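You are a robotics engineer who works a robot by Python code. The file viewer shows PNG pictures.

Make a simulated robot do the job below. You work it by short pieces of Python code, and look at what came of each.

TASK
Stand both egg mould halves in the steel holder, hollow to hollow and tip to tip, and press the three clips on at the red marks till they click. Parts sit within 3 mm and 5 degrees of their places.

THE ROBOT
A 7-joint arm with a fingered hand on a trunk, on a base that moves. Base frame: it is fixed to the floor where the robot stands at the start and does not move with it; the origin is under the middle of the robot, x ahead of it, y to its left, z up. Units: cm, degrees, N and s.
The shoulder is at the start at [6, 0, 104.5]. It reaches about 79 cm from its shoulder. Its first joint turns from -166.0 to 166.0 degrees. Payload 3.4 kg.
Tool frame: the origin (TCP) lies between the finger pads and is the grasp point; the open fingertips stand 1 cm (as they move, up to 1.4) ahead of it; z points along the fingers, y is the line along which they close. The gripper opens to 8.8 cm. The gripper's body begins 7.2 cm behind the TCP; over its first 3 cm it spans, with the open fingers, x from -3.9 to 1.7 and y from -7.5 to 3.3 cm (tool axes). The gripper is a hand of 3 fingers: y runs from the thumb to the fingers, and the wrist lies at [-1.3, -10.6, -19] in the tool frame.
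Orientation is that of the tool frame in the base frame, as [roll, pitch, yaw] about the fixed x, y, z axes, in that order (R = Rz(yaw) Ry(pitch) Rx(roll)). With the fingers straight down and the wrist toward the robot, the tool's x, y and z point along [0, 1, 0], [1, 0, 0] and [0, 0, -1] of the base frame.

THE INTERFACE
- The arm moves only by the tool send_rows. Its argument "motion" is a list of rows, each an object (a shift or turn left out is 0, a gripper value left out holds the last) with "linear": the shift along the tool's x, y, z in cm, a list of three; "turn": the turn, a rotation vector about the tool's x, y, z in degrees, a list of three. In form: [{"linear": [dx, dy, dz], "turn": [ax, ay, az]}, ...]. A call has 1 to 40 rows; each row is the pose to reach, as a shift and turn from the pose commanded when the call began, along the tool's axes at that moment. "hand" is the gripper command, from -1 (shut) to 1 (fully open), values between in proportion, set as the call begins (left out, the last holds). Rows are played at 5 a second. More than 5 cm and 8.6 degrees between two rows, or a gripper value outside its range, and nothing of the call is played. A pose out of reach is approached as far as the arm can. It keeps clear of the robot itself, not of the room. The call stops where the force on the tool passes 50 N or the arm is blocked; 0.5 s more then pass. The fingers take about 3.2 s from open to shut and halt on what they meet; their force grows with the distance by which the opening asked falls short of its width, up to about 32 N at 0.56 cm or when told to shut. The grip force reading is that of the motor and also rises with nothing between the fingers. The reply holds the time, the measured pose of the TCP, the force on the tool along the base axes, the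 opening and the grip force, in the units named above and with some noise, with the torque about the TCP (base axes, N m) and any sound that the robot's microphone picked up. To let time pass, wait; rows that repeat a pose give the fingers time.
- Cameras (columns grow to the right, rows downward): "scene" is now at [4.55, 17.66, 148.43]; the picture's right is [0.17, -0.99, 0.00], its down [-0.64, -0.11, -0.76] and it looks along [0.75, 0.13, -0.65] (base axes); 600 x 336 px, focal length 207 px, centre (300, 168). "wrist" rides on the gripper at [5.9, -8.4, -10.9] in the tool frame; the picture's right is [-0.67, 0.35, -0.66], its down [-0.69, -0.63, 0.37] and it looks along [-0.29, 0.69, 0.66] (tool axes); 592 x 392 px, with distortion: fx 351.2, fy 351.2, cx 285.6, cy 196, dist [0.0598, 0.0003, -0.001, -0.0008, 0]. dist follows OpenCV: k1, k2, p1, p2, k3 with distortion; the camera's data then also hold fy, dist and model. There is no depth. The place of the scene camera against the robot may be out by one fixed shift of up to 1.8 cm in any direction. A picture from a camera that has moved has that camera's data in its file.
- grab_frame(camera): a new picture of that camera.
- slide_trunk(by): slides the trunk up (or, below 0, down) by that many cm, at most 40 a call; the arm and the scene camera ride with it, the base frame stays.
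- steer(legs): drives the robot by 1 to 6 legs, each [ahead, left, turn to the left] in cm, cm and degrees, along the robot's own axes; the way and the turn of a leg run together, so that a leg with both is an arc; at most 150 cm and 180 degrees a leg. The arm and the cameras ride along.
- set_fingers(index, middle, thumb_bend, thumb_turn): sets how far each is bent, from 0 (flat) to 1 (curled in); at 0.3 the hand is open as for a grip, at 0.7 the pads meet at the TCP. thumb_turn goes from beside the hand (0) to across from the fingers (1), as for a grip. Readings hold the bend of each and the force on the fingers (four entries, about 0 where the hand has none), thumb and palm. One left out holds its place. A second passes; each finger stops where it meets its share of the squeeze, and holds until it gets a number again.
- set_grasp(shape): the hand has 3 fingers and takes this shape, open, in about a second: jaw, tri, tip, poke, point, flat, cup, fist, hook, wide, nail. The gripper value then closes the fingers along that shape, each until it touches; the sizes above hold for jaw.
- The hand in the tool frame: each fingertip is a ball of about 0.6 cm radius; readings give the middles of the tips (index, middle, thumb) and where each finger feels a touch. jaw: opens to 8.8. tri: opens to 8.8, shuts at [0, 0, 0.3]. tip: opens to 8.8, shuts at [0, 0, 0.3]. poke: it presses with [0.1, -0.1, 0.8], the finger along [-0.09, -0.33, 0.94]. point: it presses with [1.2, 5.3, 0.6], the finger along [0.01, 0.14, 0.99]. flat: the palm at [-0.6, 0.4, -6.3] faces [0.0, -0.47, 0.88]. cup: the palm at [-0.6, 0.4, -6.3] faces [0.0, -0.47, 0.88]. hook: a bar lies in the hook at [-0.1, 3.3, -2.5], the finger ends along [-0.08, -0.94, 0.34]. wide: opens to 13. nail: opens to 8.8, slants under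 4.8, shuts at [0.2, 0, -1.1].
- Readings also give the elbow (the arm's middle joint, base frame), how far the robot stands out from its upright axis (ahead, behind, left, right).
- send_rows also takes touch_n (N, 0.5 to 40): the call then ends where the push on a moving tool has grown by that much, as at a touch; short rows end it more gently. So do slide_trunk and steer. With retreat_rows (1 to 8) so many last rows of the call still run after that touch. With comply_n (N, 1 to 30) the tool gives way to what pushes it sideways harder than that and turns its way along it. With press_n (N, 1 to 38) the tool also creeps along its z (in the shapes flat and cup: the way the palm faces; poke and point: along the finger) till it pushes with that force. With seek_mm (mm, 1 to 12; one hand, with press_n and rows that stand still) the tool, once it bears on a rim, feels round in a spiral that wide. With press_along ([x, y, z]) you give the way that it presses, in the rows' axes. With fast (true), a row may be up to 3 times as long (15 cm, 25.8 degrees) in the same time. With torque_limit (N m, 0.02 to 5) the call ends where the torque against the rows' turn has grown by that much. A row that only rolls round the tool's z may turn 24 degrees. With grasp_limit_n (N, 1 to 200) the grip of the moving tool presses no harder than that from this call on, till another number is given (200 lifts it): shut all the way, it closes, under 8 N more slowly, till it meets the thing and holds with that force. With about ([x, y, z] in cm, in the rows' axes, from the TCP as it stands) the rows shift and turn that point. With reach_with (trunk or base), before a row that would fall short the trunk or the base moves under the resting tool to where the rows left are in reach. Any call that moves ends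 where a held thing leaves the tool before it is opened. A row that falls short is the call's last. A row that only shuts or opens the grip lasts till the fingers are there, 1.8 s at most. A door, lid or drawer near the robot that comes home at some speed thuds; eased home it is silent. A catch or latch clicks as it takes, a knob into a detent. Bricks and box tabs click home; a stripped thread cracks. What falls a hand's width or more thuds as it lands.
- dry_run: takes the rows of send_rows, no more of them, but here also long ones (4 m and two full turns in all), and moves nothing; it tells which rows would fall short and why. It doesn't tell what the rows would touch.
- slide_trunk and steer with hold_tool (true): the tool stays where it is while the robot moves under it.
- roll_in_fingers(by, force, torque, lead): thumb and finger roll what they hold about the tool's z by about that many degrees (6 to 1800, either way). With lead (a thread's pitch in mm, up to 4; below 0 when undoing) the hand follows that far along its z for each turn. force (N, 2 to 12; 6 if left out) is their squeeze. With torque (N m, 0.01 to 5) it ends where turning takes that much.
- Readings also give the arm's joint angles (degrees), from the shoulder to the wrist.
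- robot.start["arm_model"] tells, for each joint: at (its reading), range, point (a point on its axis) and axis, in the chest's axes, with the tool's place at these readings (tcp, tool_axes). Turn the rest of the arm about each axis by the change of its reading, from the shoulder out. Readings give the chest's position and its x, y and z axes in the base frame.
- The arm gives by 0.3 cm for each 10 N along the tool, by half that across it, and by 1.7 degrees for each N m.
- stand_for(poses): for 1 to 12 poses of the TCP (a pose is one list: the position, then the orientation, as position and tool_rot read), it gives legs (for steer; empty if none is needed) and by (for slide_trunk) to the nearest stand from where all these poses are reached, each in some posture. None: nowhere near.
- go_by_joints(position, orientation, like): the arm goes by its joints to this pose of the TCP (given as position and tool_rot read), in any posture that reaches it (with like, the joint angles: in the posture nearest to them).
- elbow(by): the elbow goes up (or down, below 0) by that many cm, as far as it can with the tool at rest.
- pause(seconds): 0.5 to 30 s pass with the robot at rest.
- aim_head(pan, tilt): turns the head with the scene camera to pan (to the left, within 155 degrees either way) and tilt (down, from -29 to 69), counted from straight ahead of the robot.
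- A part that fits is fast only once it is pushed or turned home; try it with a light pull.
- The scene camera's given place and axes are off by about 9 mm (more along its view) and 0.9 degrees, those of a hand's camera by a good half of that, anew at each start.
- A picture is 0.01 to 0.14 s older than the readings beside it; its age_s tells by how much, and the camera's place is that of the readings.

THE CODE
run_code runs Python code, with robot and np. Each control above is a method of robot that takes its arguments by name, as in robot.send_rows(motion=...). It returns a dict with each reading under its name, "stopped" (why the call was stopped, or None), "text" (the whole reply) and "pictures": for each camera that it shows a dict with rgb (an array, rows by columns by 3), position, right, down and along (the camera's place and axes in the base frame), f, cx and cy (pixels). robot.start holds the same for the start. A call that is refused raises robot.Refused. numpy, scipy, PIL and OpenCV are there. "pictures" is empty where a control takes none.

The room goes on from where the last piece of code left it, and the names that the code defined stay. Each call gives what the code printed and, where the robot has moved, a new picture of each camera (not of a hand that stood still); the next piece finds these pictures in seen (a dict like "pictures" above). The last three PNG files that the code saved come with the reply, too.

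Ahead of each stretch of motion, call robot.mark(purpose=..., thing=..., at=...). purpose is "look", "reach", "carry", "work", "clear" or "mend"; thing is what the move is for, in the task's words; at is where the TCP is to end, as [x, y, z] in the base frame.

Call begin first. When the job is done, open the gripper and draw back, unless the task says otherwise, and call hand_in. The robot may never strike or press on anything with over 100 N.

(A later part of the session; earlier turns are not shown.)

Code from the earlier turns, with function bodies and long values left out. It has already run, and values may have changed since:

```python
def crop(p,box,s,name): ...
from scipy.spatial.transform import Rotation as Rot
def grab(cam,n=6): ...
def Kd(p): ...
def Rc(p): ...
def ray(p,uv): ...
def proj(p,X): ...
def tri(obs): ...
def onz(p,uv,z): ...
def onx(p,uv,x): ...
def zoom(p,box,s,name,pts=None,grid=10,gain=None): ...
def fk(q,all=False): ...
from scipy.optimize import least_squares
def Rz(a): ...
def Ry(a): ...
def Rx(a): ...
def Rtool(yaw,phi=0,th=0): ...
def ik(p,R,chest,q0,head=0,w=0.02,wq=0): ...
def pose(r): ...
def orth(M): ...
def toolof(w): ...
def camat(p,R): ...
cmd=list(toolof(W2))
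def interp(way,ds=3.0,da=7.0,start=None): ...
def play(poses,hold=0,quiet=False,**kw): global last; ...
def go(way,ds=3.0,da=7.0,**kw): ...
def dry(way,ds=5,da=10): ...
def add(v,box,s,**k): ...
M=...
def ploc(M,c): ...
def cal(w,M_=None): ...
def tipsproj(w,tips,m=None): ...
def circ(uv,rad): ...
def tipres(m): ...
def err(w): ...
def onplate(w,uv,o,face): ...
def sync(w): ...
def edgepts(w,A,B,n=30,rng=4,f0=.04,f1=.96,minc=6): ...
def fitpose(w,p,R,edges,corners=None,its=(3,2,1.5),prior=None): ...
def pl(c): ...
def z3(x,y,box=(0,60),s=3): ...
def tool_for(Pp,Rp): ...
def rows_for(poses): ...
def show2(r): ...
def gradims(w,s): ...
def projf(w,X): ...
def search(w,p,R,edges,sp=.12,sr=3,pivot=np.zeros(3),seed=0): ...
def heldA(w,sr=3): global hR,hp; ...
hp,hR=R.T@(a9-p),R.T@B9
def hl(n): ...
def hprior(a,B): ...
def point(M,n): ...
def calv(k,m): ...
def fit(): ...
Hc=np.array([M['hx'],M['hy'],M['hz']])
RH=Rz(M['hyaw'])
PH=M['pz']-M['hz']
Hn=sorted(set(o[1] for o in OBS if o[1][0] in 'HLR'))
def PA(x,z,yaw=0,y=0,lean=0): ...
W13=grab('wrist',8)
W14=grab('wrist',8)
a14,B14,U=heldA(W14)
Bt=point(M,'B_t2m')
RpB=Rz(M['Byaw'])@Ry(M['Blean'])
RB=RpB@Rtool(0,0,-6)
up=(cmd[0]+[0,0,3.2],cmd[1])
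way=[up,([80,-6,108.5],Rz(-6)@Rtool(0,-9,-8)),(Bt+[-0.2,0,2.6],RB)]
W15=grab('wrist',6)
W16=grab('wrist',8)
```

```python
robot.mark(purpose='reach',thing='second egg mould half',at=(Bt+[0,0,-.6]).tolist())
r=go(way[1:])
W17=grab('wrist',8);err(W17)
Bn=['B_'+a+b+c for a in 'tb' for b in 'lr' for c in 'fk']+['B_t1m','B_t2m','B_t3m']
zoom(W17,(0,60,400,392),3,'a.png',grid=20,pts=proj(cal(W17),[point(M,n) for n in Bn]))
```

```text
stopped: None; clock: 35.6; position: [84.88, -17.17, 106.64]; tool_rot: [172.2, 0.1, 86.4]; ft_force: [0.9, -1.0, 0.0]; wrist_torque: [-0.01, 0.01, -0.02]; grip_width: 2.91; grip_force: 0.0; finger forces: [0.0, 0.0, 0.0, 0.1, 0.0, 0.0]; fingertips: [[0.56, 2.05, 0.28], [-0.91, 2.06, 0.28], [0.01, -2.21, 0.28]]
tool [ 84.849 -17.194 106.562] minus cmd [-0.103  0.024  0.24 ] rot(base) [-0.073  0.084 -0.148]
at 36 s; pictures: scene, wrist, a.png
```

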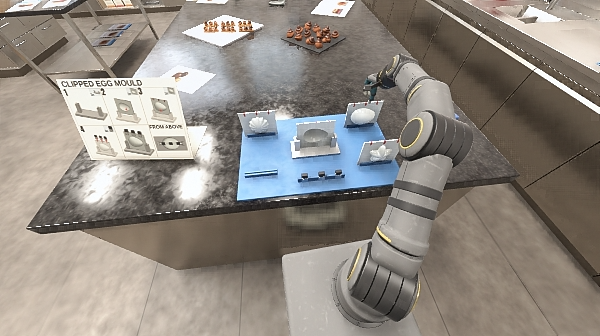

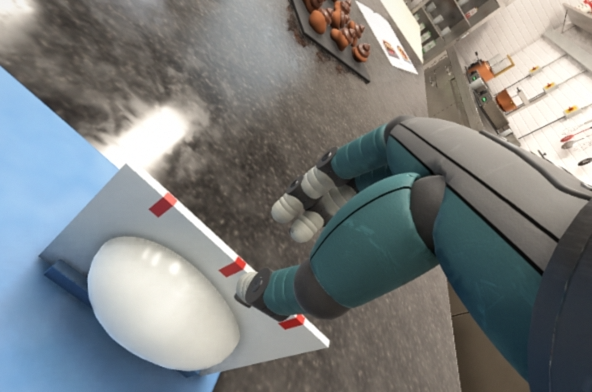

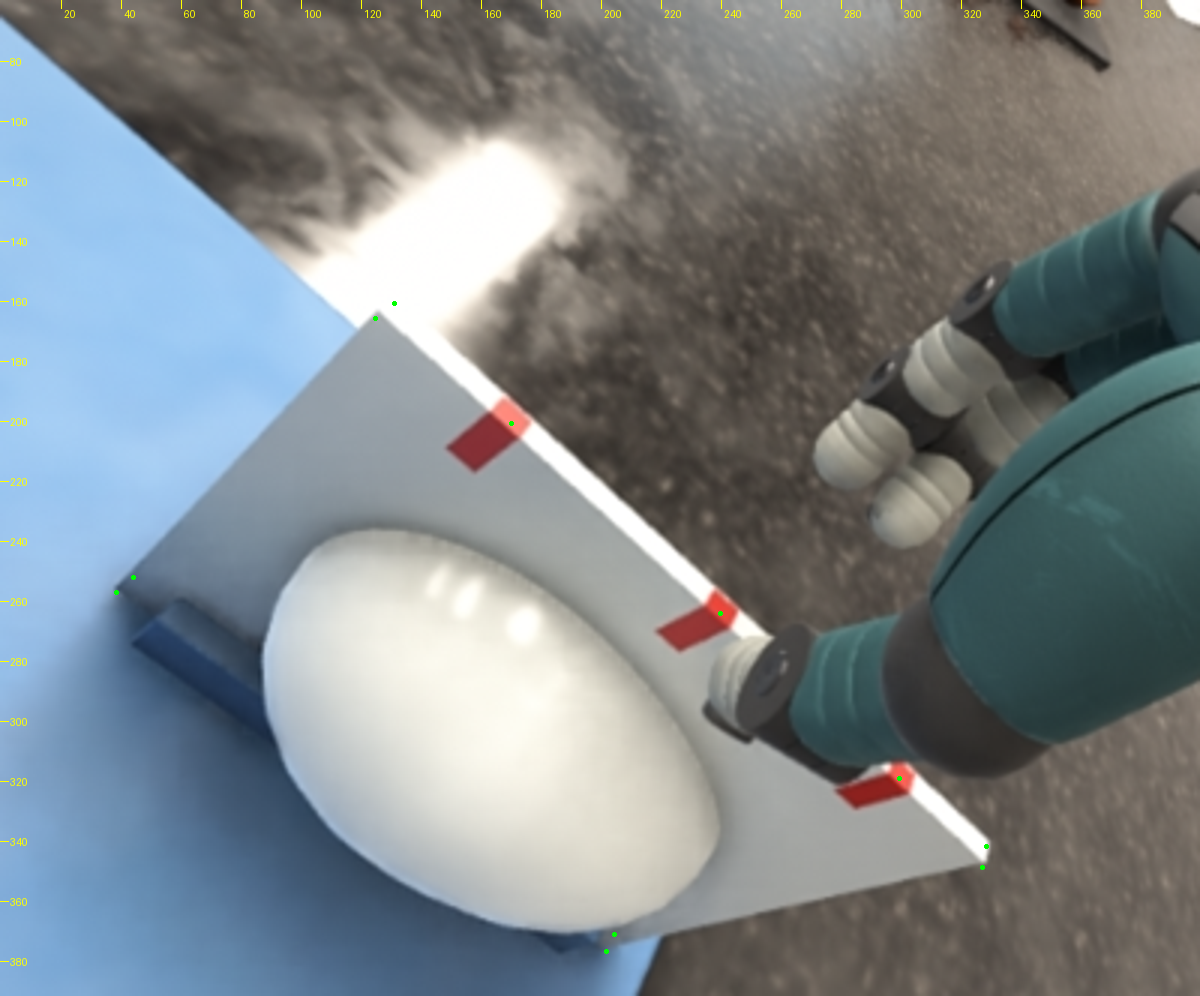

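```python
EB=[(pl('tlf'),pl('trf'),dict(f1=.5)),(pl('tlk'),pl('trk'),dict(f0=.1,f1=.5)),(pl('tlf'),pl('trf'),dict(f0=.88,f1=.98,n=8)),(pl('tlk'),pl('trk'),dict(f0=.88,f1=.98,n=8)),(pl('tlf'),pl('blf')),(pl('trf'),pl('brf')),(pl('blf'),pl('brf'),dict(f0=.01,f1=.2,n=16))]
a,B,U=fitpose(cal(W17),Bt,RpB,EB[:-1],its=(3,2,1.5),prior=lambda a,B:Rot.from_matrix(B@RpB.T).as_rotvec(degrees=True)/.5)
print(a-Bt,Rot.from_matrix(B).as_euler('xyz',degrees=True))
p,R=toolof(W17)
tp=(p+np.array(last['position']))/2
print('rel',a-p)
Bt2=tp+(a-p);cmd[0]=tp
GB=Bt2+RpB@[0.03,0.15,-0.65]
r=go([(GB,RB)],ds=1.0)
W18=grab('wrist',6);err(W18)
r=play([(GB,RB)],hand=-1,grasp_limit_n=14,hold=3)
W19=grab('wrist',8)
def heldB(w,sr=3,E=None):
    global hp,hR
    E=E or EB
    p,R=toolof(w);c=cal(w)
    a,B=search(c,p+R@hp,R@hR,E,sr=sr,pivot=np.array([0,0,-1.]))
    a,B,U=fitpose(c,a,B,E,its=(2,1.5))
    print('plate',a,Rot.from_matrix(B).as_euler('xyz',degrees=True),'in tool',R.T@(a-p),'change',Rot.from_matrix(R.T@B@hR.T).as_rotvec(degrees=True))
    hp,hR=R.T@(a-p),R.T@B
    for c in('blm','brm','tlm','trm'):print(' ',c,RH.T@(a+B@pl(c)-Hc))
    return a,B,U
hp,hR=RB.T@(Bt2-GB),RB.T@RpB
a19,B19,U=heldB(W19,E=EB[:-1])
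zoom(W19,(0,60,400,392),3,'a.png',grid=20,pts=U)
```

```text
n 135 med 0.11
[0.018 0.071 0.133] [ 0.076 -1.827 -3.489]
rel [ 0.321  0.046 -2.707]
stopped: None; clock: 37.4; position: [85.34, -16.89, 102.91]; tool_rot: [172.2, 0.1, 86.4]; ft_force: [1.0, 0.8, 0.1]; wrist_torque: [-0.01, -0.02, 0.02]; grip_width: 2.91; grip_force: 0.1; finger forces: [0.1, 0.0, 0.0, 0.0, 0.0, 0.1]; fingertips: [[0.56, 2.05, 0.28], [-0.91, 2.06, 0.28], [0.01, -2.21, 0.28]]
tool [ 85.425 -17.007 103.032] minus cmd [ 0.179 -0.018 -0.214] rot(base) [-0.028  0.24  -0.215]
stopped: None; clock: 39.3; position: [85.31, -16.81, 103.05]; tool_rot: [172.4, 0.2, 86.5]; ft_force: [0.2, 0.6, 0.6]; mean force: [-0.04, 0.07, -0.04]; wrist_torque: [-0.07, 0.02, -0.01]; grip_width: 0.0; grip_force: 14.6; finger forces: [8.7, 6.5, 0.0, 0.0, 15.4, 0.0]; fingertips: [[0.6, 0.68, 0.35], [-0.9, 0.71, 0.47], [-0.03, -0.38, 0.3]]; touch: [[0.53, 0.31, 0.26], [-0.85, 0.37, 0.29], [0.13, -0.11, 0.34]]
score 7.28
n 132 med 0.09
plate [ 85.375 -17.273 103.703] [ 0.337 -0.594 -3.66 ] in tool [-0.153  0.279 -0.826] change [ 1.099  0.388 -0.019]
  blm [ 10.774 -14.452  -0.992]
  brm [ 10.729 -28.405  -1.074]
  tlm [ 10.646 -14.524  11.349]
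  trm [ 10.6   -28.477  11.267]
at 39 s; pictures: scene, wrist, a.png
```

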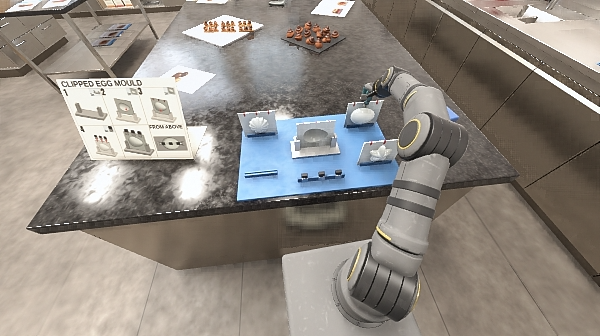

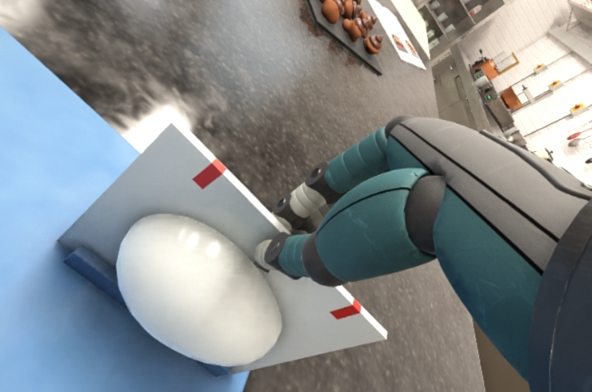

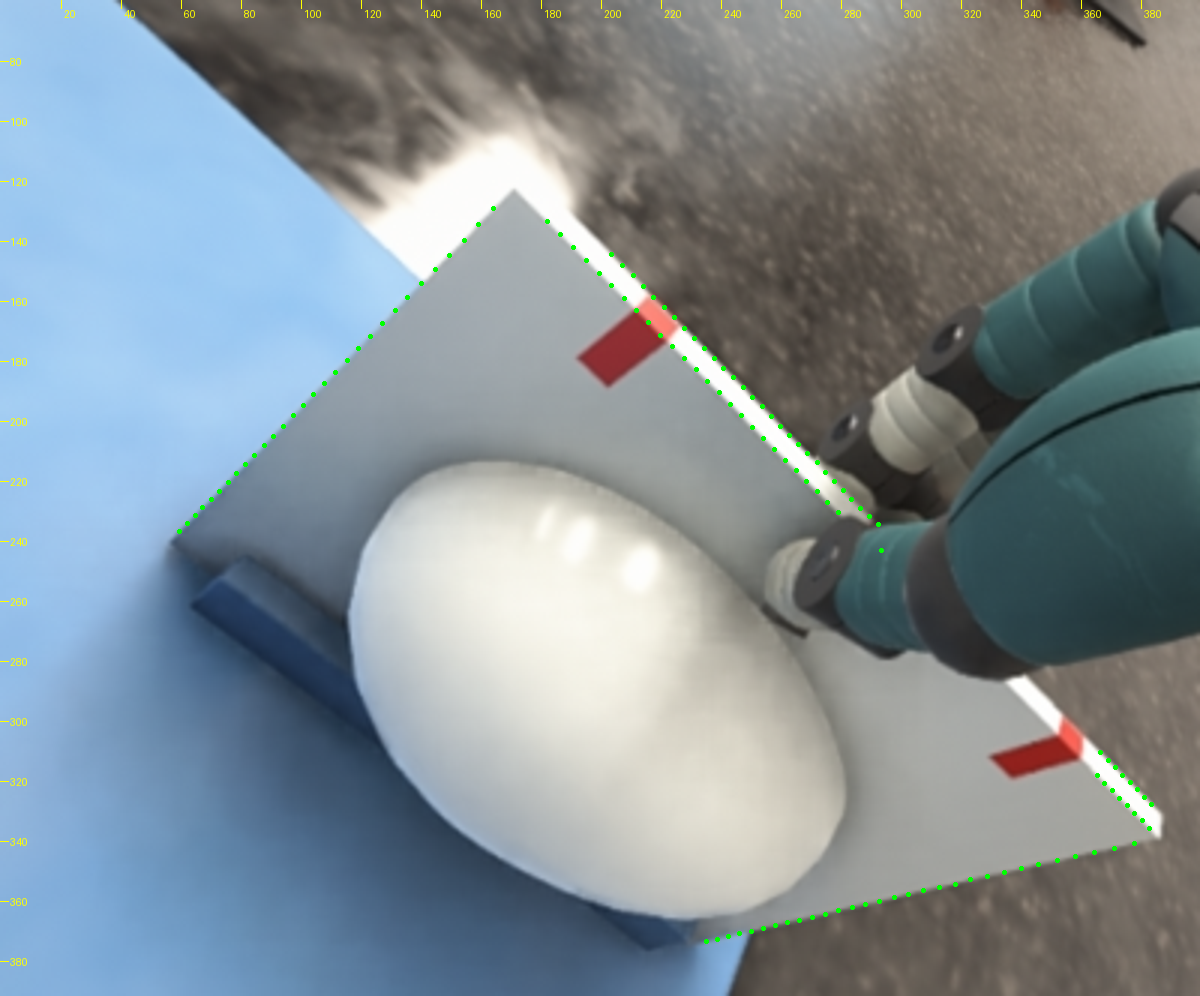

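```python
cmd[0]=cmd[0]+[0.1,0.05,-0.2]
def PB(x,z,yaw=0,y=0,lean=0): 
    Rp=RH@Rz(yaw)@Ry(lean)
    return tool_for(Hc+RH@[x,y,z]+Rp@[0,0,M['h']],Rp)
lift=(cmd[0]+[-0.05,0,3],cmd[1])
ps=interp([lift],1.0)+interp([PB(5,5,y=-20.5),PB(-1.8,6.8,y=-18),PB(-3.3,6.9,y=-13),PB(-3.2,6.8,y=-2.5)],2.8,start=lift)+[PB(-3.1,6.8,y=-.8),PB(-3.0,6.8)]
t=robot.dry_run(motion=rows_for(ps))['text'];print(len(ps),t)
if t.startswith('every'):
    robot.mark(purpose='carry',thing='second egg mould half',at=PB(-.22,1.7)[0].tolist())
    r=play(ps)
    W20=grab('wrist',8);S20=grab('scene',6);err(W20)
    a20,B20,U=heldB(W20,sr=5)
    zoom(W20,(0,60,420,392),3,'a.png',grid=20,pts=np.r_[U,proj(cal(W20),[point(M,n) for n in Hn])])
```

```text
18 every row is in reach
fingertips at the last pose, as now bent (base frame): [[73.7, 5.7, 110.3], [73.6, 4.2, 110.3], [72.6, 5.1, 110.2]]
stopped: None; clock: 43.6; position: [72.71, 5.26, 110.73]; tool_rot: [172.9, 0.3, 86.3]; ft_force: [-0.2, 0.8, -0.5]; wrist_torque: [0.0, 0.0, 0.03]; grip_width: 0.0; grip_force: 13.7; finger forces: [9.8, 4.6, 0.1, 0.1, 14.5, 0.1]; fingertips: [[0.38, 0.48, 0.33], [-0.89, 0.53, 0.27], [-0.07, -0.69, 0.32]]; touch: [[0.19, 0.23, 0.36], [-1.02, 0.13, 0.34], [-0.11, -0.17, 0.37]]
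tool [ 72.668   5.297 110.557] minus cmd [-0.245  0.127 -0.125] rot(base) [ 0.255  0.096 -0.285]
score 6.57
n 143 med 0.17
plate [ 72.464   4.974 111.371] [ 0.097 -9.223 -5.31 ] in tool [-0.337 -0.081 -0.83 ] change [-9.33  -0.459  1.541]
  blm [-1.411  6.855  6.805]
  brm [-1.855 -7.092  6.782]
  tlm [-3.389  6.898 18.987]
  trm [-3.833 -7.049 18.964]
at 44 s; pictures: scene, wrist, a.png
```

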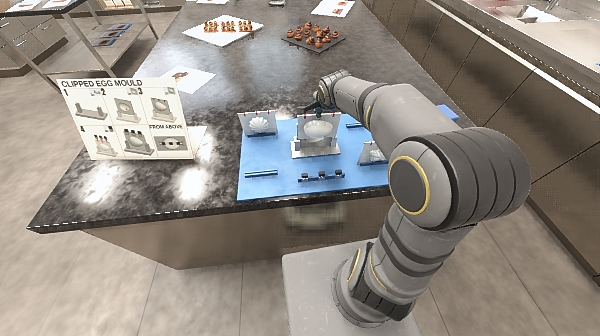

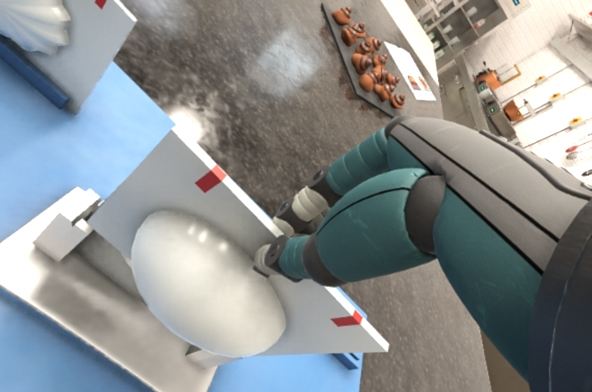

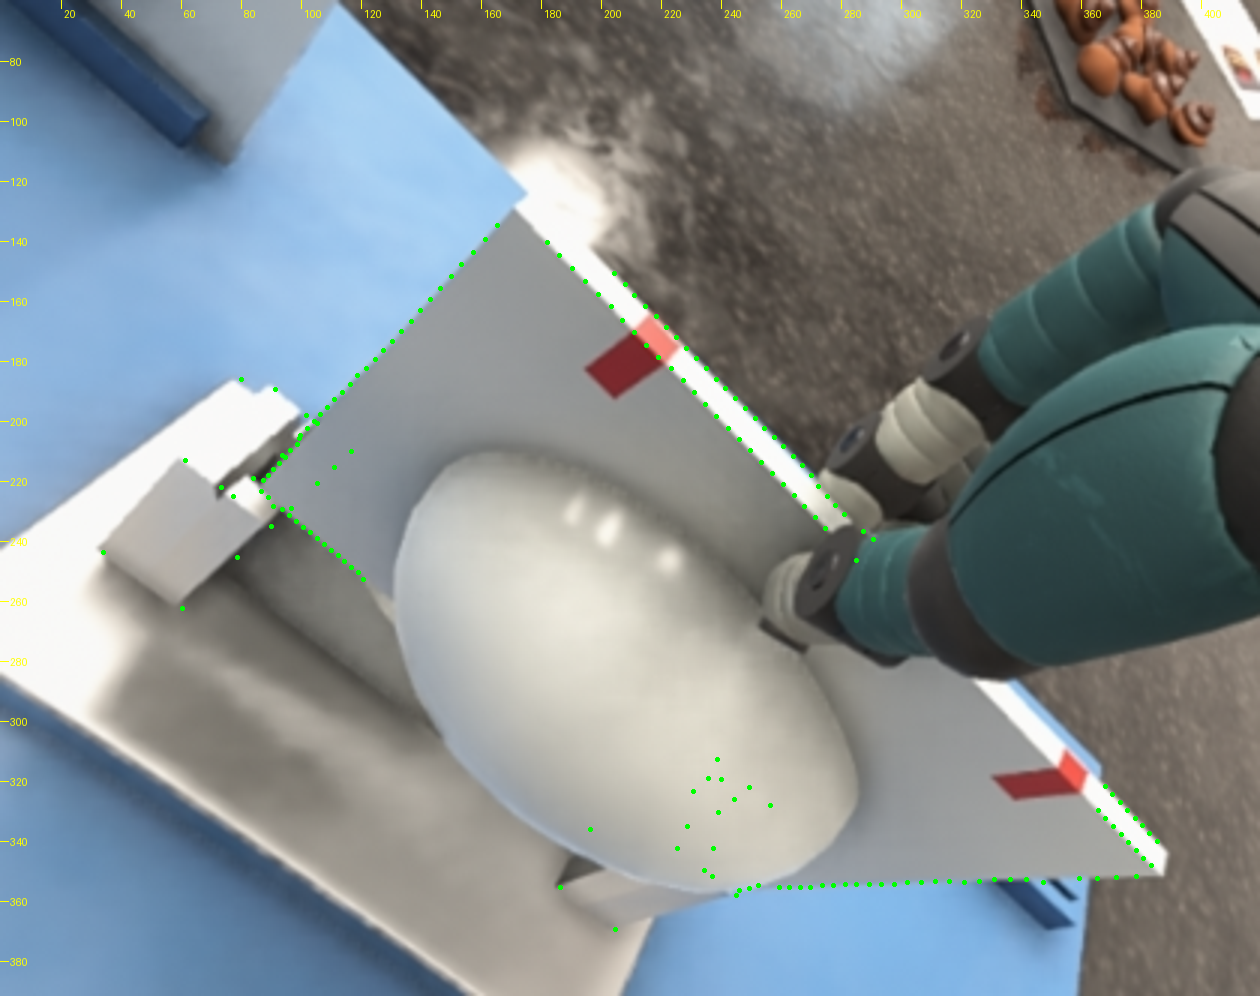

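```python
def hl(n): return RH.T@(point(M,n)-Hc)
def E_(a,b,**k): return (hl(a),hl(b),dict(dict(n=14,f0=.1,f1=.9),**k))
def locate(w,E,extra=[]):
    c=cal(w);E=E+extra
    a,B=search(c,Hc,RH,E,sp=.12,sr=.02)
    x=a-Hc
    for rng in(2,1.5):
        L=[];U=[];N=[]
        for e in E:
            for s,u,nn in edgepts(c,Hc+x+RH@e[0],Hc+x+RH@e[1],rng=rng,**e[2]): L.append(Hc+RH@(e[0]+(e[1]-e[0])*s));U.append(u);N.append(nn)
        L,U,N=map(np.array,(L,U,N))
        s=least_squares(lambda x:np.r_[((projf(c,L+x)-U)*N).sum(1),x],x,loss='soft_l1',f_scale=.5);x=s.x
    print('holder appears at',RH.T@x,'n',len(L),'med',np.median(np.abs(s.fun)).round(2))
    return x,U
EL=[E_('L_FOT','L_FOB'),E_('L_FIT','L_FIB'),E_('L_FOT','L_FpmT'),E_('L_FpwT','L_FIT'),E_('L_FpmT','L_BpmT'),E_('L_BOT','L_BpmT')]
ER=[E_('R_FOT','R_FOB'),E_('R_FIT','R_FIB'),E_('R_FOT','R_FIT')]
x15,U=locate(W15,EL+ER+[E_('L_FOT','L_BOT'),E_('R_FOT','R_BOT',f1=.4)])
EA3=[(pl('trf'),pl('tlf'),dict(f1=.5)),(pl('trk'),pl('tlk'),dict(f1=.5)),(pl('trk'),pl('tlk'),dict(f0=.92,f1=.98,n=8)),(pl('trk'),pl('brk'),dict(f1=.55)),(pl('trf'),pl('brf'),dict(f1=.5)),(pl('tlk'),pl('blk'),dict(f0=.25,f1=.55))]
aA,BA,U2=fitpose(cal(W15),Hc+x15+RH@[.25,0,M['h']],RH@Rz(180),EA3,prior=lambda a,B:np.r_[(a[2]-Hc[2]-x15[2]-M['h'])/.02,Rot.from_matrix(RH.T@B@Rz(180)).as_rotvec(degrees=True)[0]/.05])
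for c in('brm','blm','trm','tlm'):print(' A',c,RH.T@(aA+BA@pl(c)-Hc-x15))
zoom(W15,(0,60,420,392),3,'b.png',grid=20,pts=np.r_[U,U2])
E20=EL+[E_('L_FOB','L_FIB'),E_('H_FL','H_BL',f0=.3),E_('R_FIB','R_FIT',f1=.4),E_('R_FOB','R_FOT',f0=.4,f1=.7),E_('H_FR','H_BR',f0=.05,f1=.35)]
x20,U=locate(W20,E20)
zoom(W20,(20,170,160,280),8,'a.png',pts=U)
```

```text
score 5.69
holder appears at [-0.127  0.093 -0.056] n 133 med 0.21
n 118 med 0.05
 A brm [ 0.225  6.939 -0.079]
 A blm [ 0.218 -7.015 -0.08 ]
 A trm [ 0.245  6.939 12.262]
 A tlm [ 0.238 -7.015 12.262]
score 6.27
holder appears at [-0.071  0.137  0.045] n 143 med 0.19
at 44 s; pictures: b.png, a.png
```

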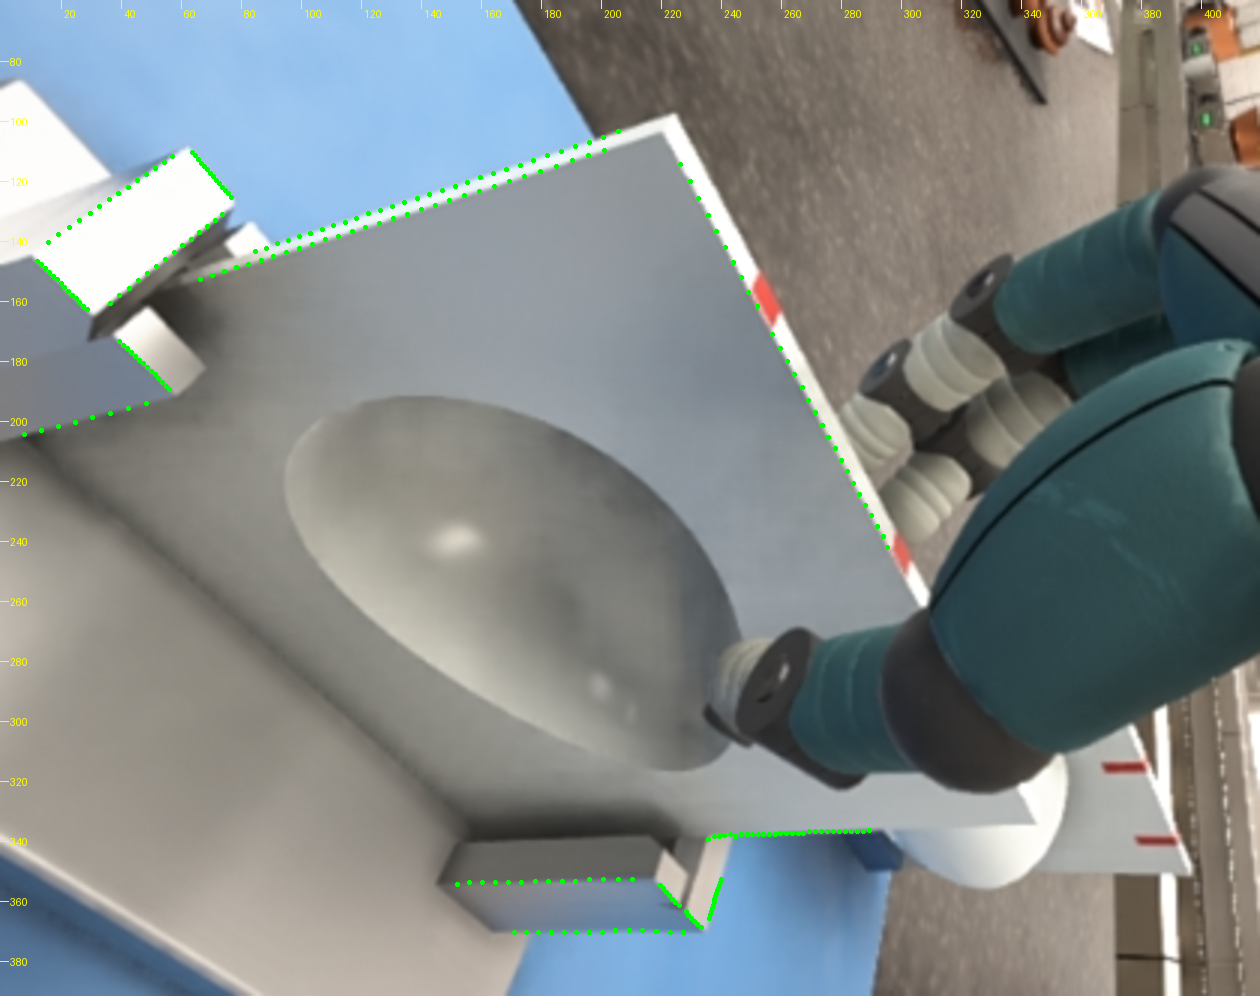

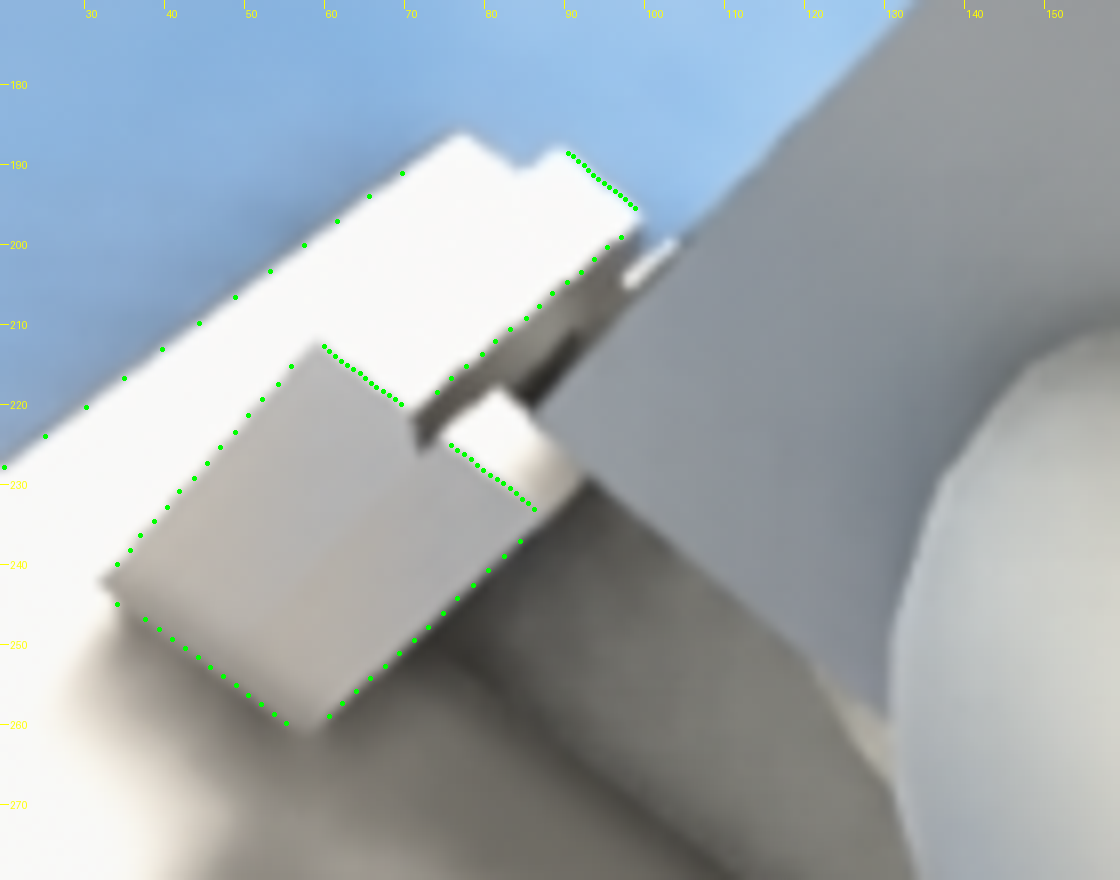

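```python
cmd[0]=toolof(W20)[0]-x20;cmd[1]=toolof(W20)[1]
r=go([PB(-0.5,PH+.8,lean=-3.5),PB(-0.2,PH+.55,lean=-2.5)],ds=.7,da=2)
W21=grab('wrist',8);err(W21)
x21,UH=locate(W21,E20)
a21,B21,U=heldB(W21)
for c in('blm','brm','tlm','trm'):print(' rel',c,RH.T@(a21+B21@pl(c)-Hc-x21))
zoom(W21,(0,60,420,392),3,'a.png',grid=20,pts=np.r_[U,UH])
zoom(W21,(0,170,140,280),8,'b.png')
```

```text
stopped: None; clock: 45.0; position: [75.56, 5.2, 109.83]; tool_rot: [179.8, 0.4, 88.5]; ft_force: [-0.4, 0.4, -1.1]; wrist_torque: [0.02, 0.01, 0.01]; grip_width: 0.0; grip_force: 14.1; finger forces: [9.4, 5.2, 0.1, 0.0, 14.7, 0.0]; fingertips: [[0.51, 0.64, 0.23], [-0.89, 0.53, 0.27], [0.04, -0.58, 0.31]]; touch: [[0.58, 0.16, 0.31], [-1.03, 0.15, 0.35], [0.06, -0.16, 0.32]]
tool [ 75.649   5.195 109.722] minus cmd [ 0.217 -0.014 -0.112] rot(base) [-0.255  0.068  0.29 ]
score 5.11
holder appears at [0.022 0.081 0.052] n 117 med 0.17
score 5.65
n 139 med 0.15
plate [ 75.631   5.013 110.51 ] [-0.063  0.502 -6.645] in tool [-0.187 -0.01  -0.787] change [2.952 0.349 3.457]
  blm [-0.174  7.113  5.766]
  brm [-0.947 -6.819  5.781]
  tlm [-0.066  7.121 18.107]
  trm [-0.838 -6.811 18.123]
 rel blm [-0.197  7.033  5.714]
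 rel brm [-0.969 -6.9    5.729]
 rel tlm [-0.088  7.04  18.055]
 rel trm [-0.86  -6.892 18.071]
at 45 s; pictures: scene, wrist, a.png, b.png
```

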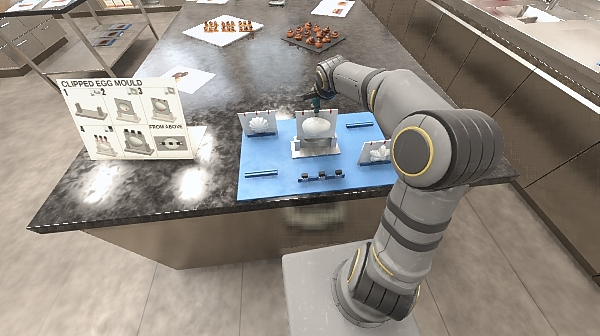

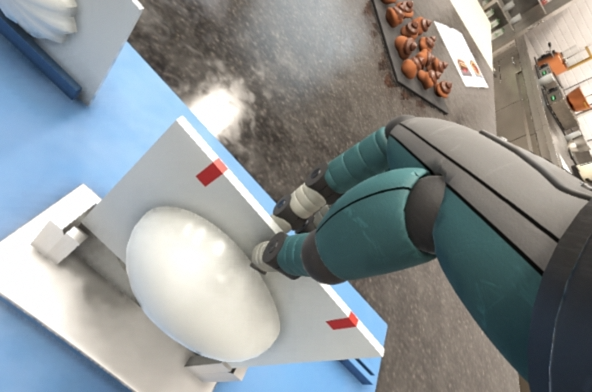

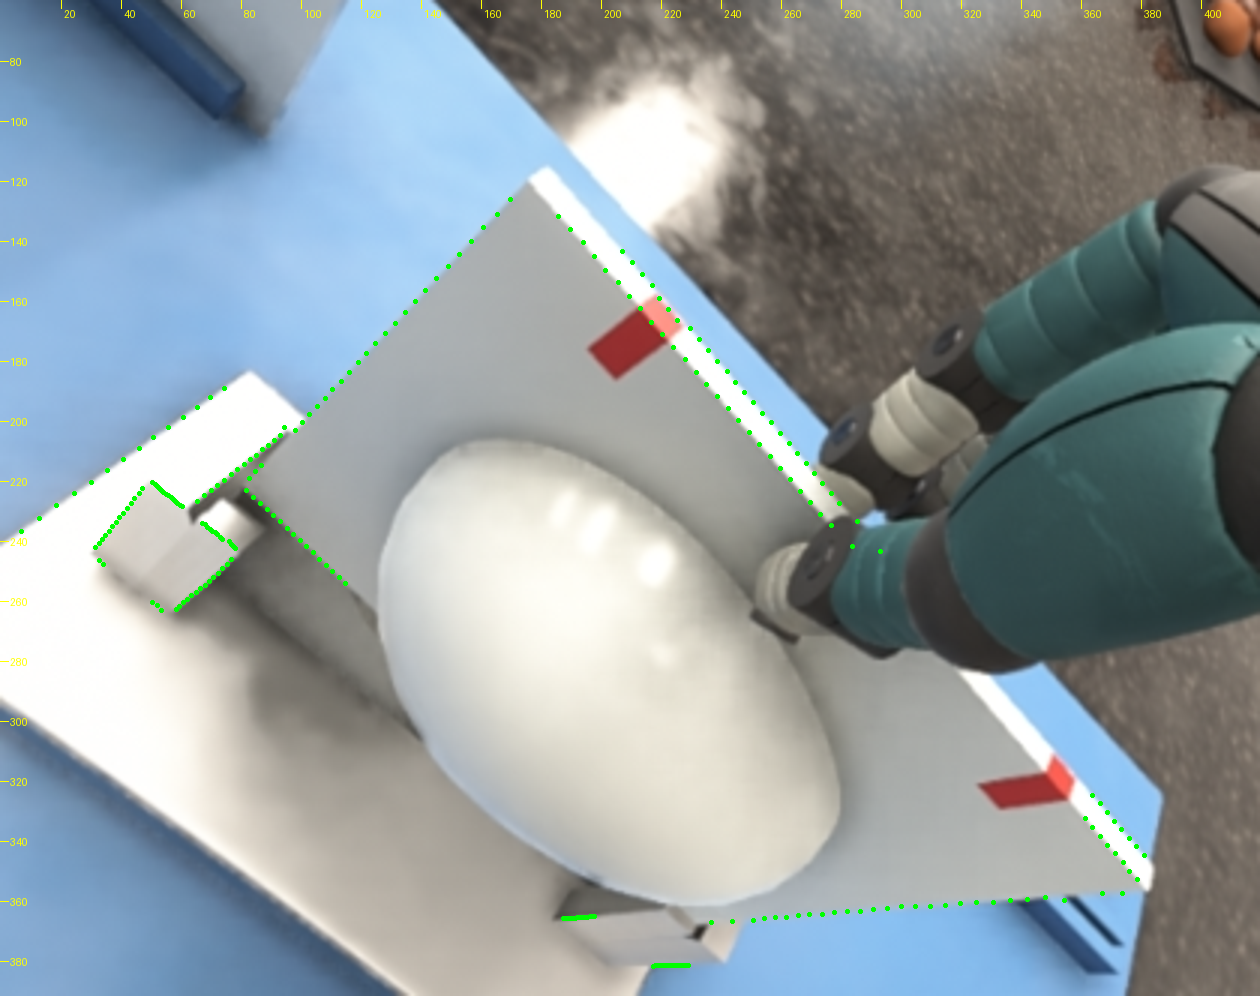

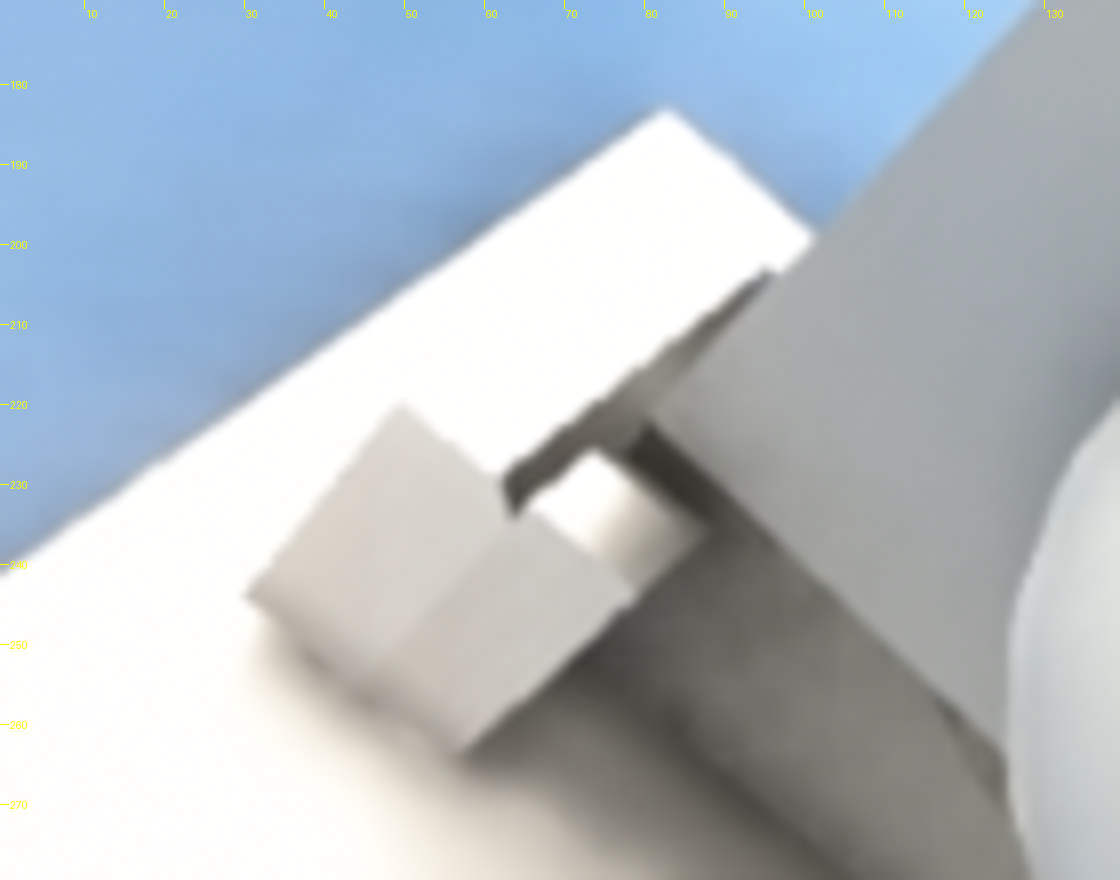

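```python
cmd[0]=toolof(W21)[0]-x21;cmd[1]=toolof(W21)[1]
def lookB(E=None,EH=None):
    global Wb,xb,ab,Bb
    Wb=grab('wrist',8)
    xb,UH=locate(Wb,EH or E21);print('true-cmd',toolof(Wb)[0]-xb-cmd[0])
    ab,Bb,U=heldB(Wb,E=E)
    for c in('blm','brm','tlm','trm'):print(' rel',c,RH.T@(ab+Bb@pl(c)-Hc-xb))
    zoom(Wb,(0,60,420,392),3,'a.png',grid=20,pts=np.r_[U,UH])
    zoom(Wb,(0,170,300,392),4,'b.png',grid=20)
E21=[e for i,e in enumerate(E20) if i!=5]+[E_('H_BL','H_BR',f0=.01,f1=.08)]
r=go([PB(0.0,PH+.45,yaw=1.5,y=-.02,lean=-3)],ds=.7,da=3)
lookB()
```

```text
stopped: None; clock: 45.8; position: [75.33, 5.18, 109.84]; tool_rot: [176.0, 0.6, 92.7]; ft_force: [-1.0, 0.4, -1.4]; wrist_torque: [-0.03, 0.08, -0.04]; grip_width: 0.0; grip_force: 13.7; finger forces: [10.7, 4.9, 0.1, 0.1, 16.0, 0.0]; fingertips: [[0.84, 0.52, 0.31], [-0.87, 0.53, 0.27], [0.12, -0.58, 0.41]]; touch: [[0.83, 0.16, 0.37], [-0.88, 0.11, 0.32], [0.13, -0.17, 0.45]]
score 5.09
holder appears at [ 0.049 -0.025  0.013] n 110 med 0.23
true-cmd [-0.074  0.004  0.189]
score 6.56
n 140 med 0.11
plate [ 75.438   4.902 110.738] [ 0.749 -0.026  0.637] in tool [-0.096  0.034 -0.764] change [ 3.049  1.099 -3.099]
  blm [-1.144  7.152  6.094]
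  brm [-0.144 -6.764  5.911]
  tlm [-1.138  6.991 18.434]
  trm [-0.138 -6.925 18.252]
 rel blm [-1.192  7.178  6.081]
 rel brm [-0.193 -6.739  5.899]
 rel tlm [-1.186  7.017 18.422]
 rel trm [-0.187 -6.9   18.239]
at 46 s; pictures: scene, wrist, a.png, b.png
```

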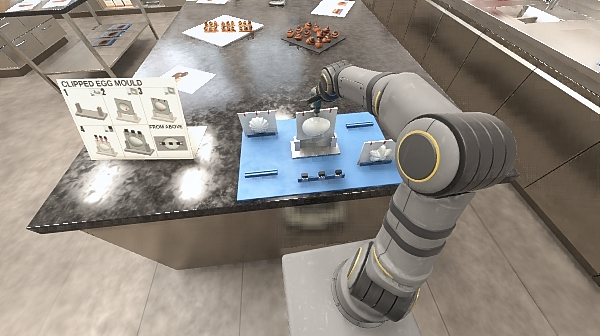

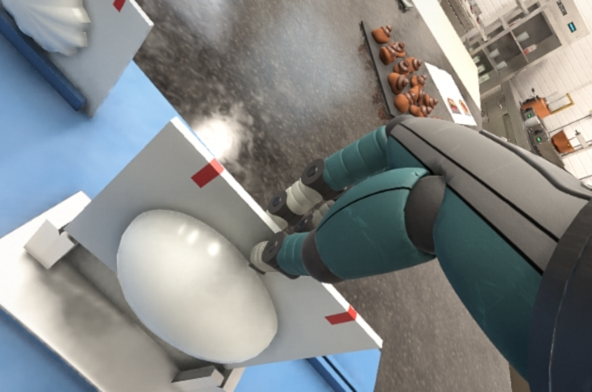

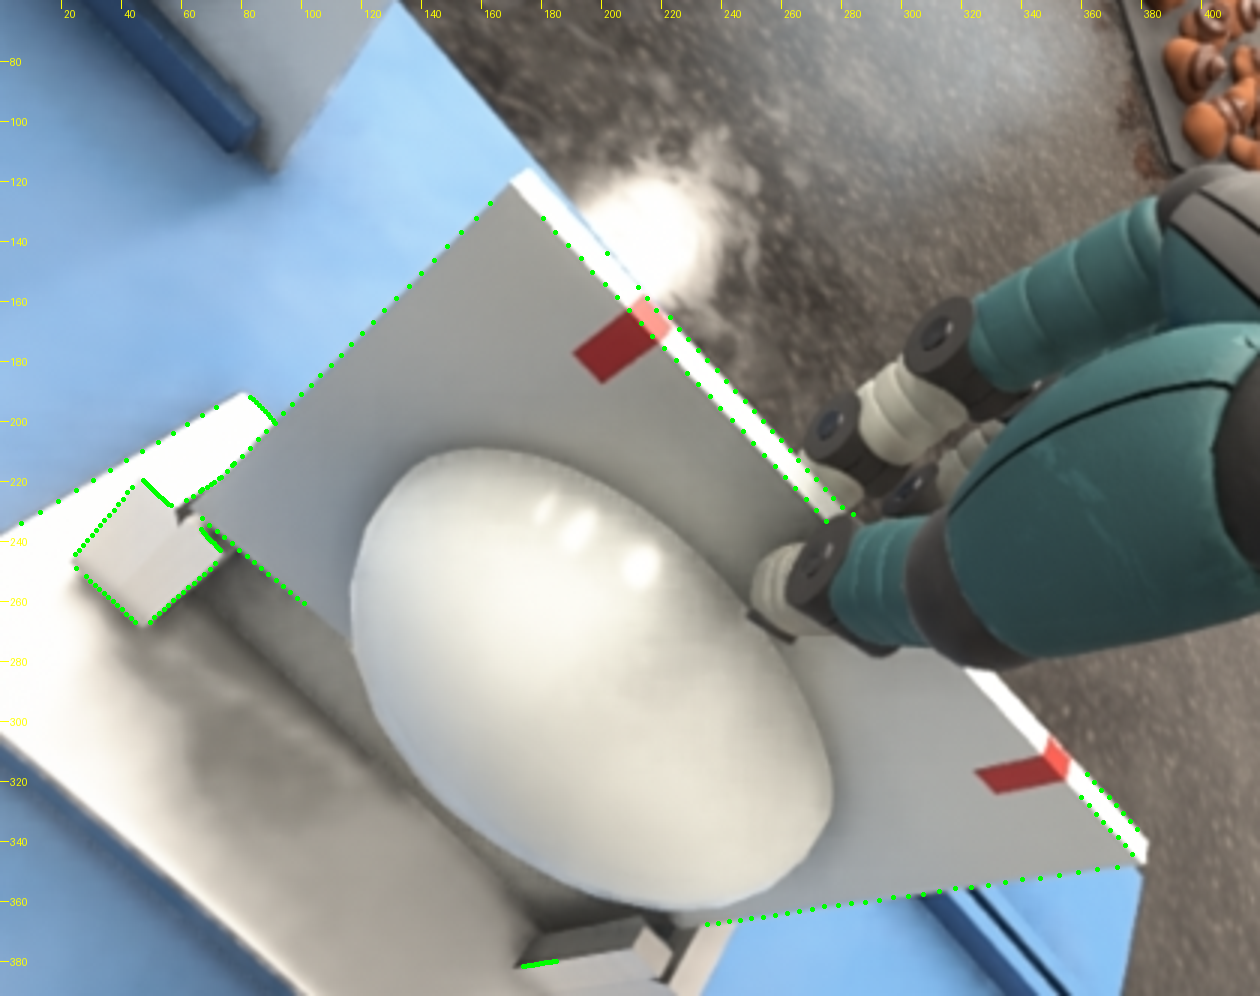

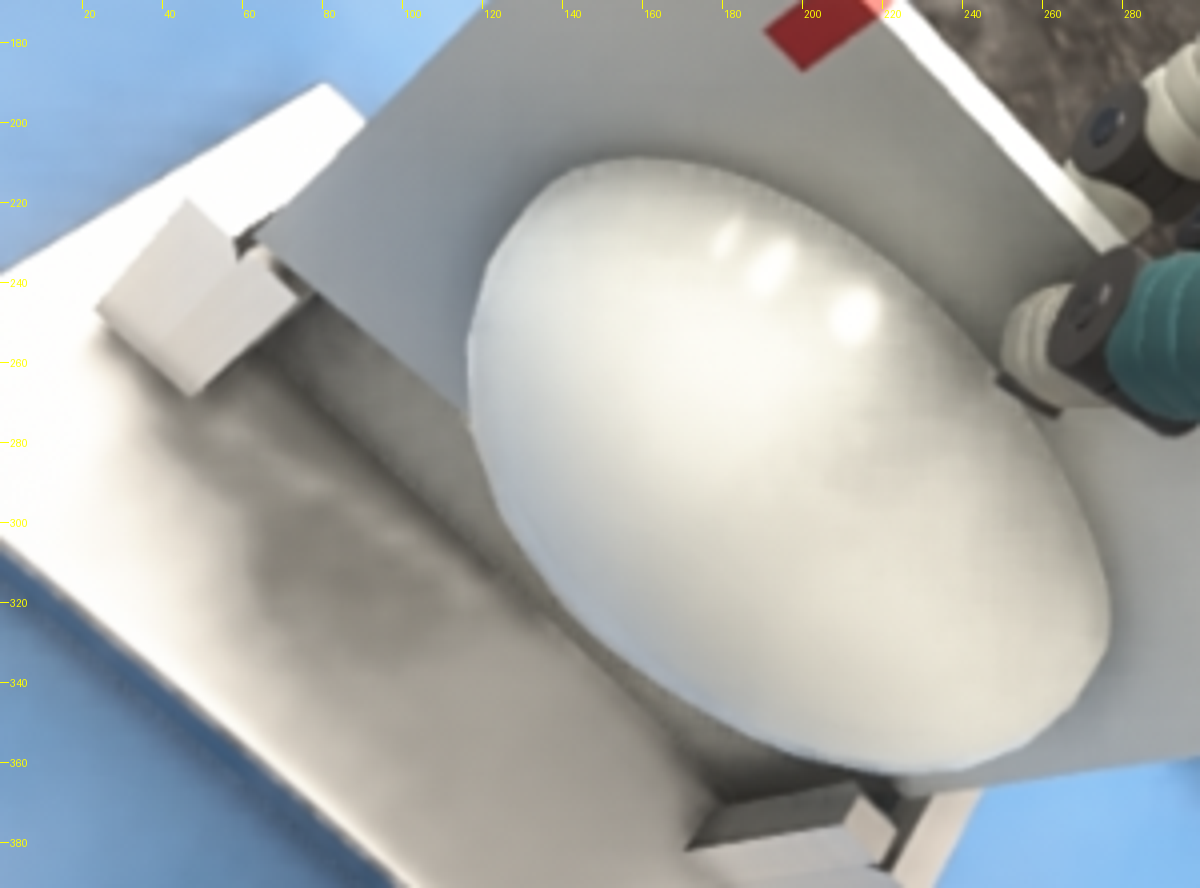

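```python
def PB(x,z,yaw=0,y=0,lean=0,roll=0): 
    Rp=RH@Rz(yaw)@Ry(lean)@Rx(roll)
    return tool_for(Hc+RH@[x,y,z]+Rp@[0,0,M['h']],Rp)
cmd[0]=toolof(Wb)[0]-xb;cmd[1]=toolof(Wb)[1]
r=play([PB(-.65,5.85,4.1,0.02,0,2.0),PB(-.65,5.55,4.1,0.0,0,3.2),PB(-.65,5.25,4.1,0.0,0,4.2)],touch_n=4)
lookB()
```

```text
stopped: None; clock: 46.8; position: [75.55, 4.21, 109.3]; tool_rot: [176.0, -2.6, 93.1]; ft_force: [-1.3, -0.2, -0.6]; wrist_torque: [0.01, 0.01, -0.03]; grip_width: 0.0; grip_force: 14.4; finger forces: [11.4, 4.2, 0.1, 0.0, 16.0, 0.0]; fingertips: [[0.71, 0.49, 0.26], [-0.87, 0.53, 0.27], [0.12, -0.58, 0.41]]; touch: [[0.71, 0.12, 0.33], [-0.97, 0.14, 0.37], [0.11, -0.2, 0.41]]
score 5.32
holder appears at [-0.002  0.157 -0.032] n 115 med 0.14
true-cmd [ 0.093 -0.029  0.069]
score 5.97
n 128 med 0.13
plate [ 75.527   4.065 109.998] [4.524 0.439 0.15 ] in tool [-0.125  0.025 -0.772] change [0.436 0.383 0.96 ]
  blm [-1.089  7.109  5.85 ]
  brm [-0.219 -6.774  4.749]
  tlm [-0.933  6.144 18.153]
  trm [-0.063 -7.74  17.052]
 rel blm [-1.087  6.952  5.881]
 rel brm [-0.217 -6.931  4.781]
 rel tlm [-0.931  5.986 18.185]
 rel trm [-0.061 -7.897 17.084]
at 47 s; pictures: scene, wrist, a.png, b.png
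```

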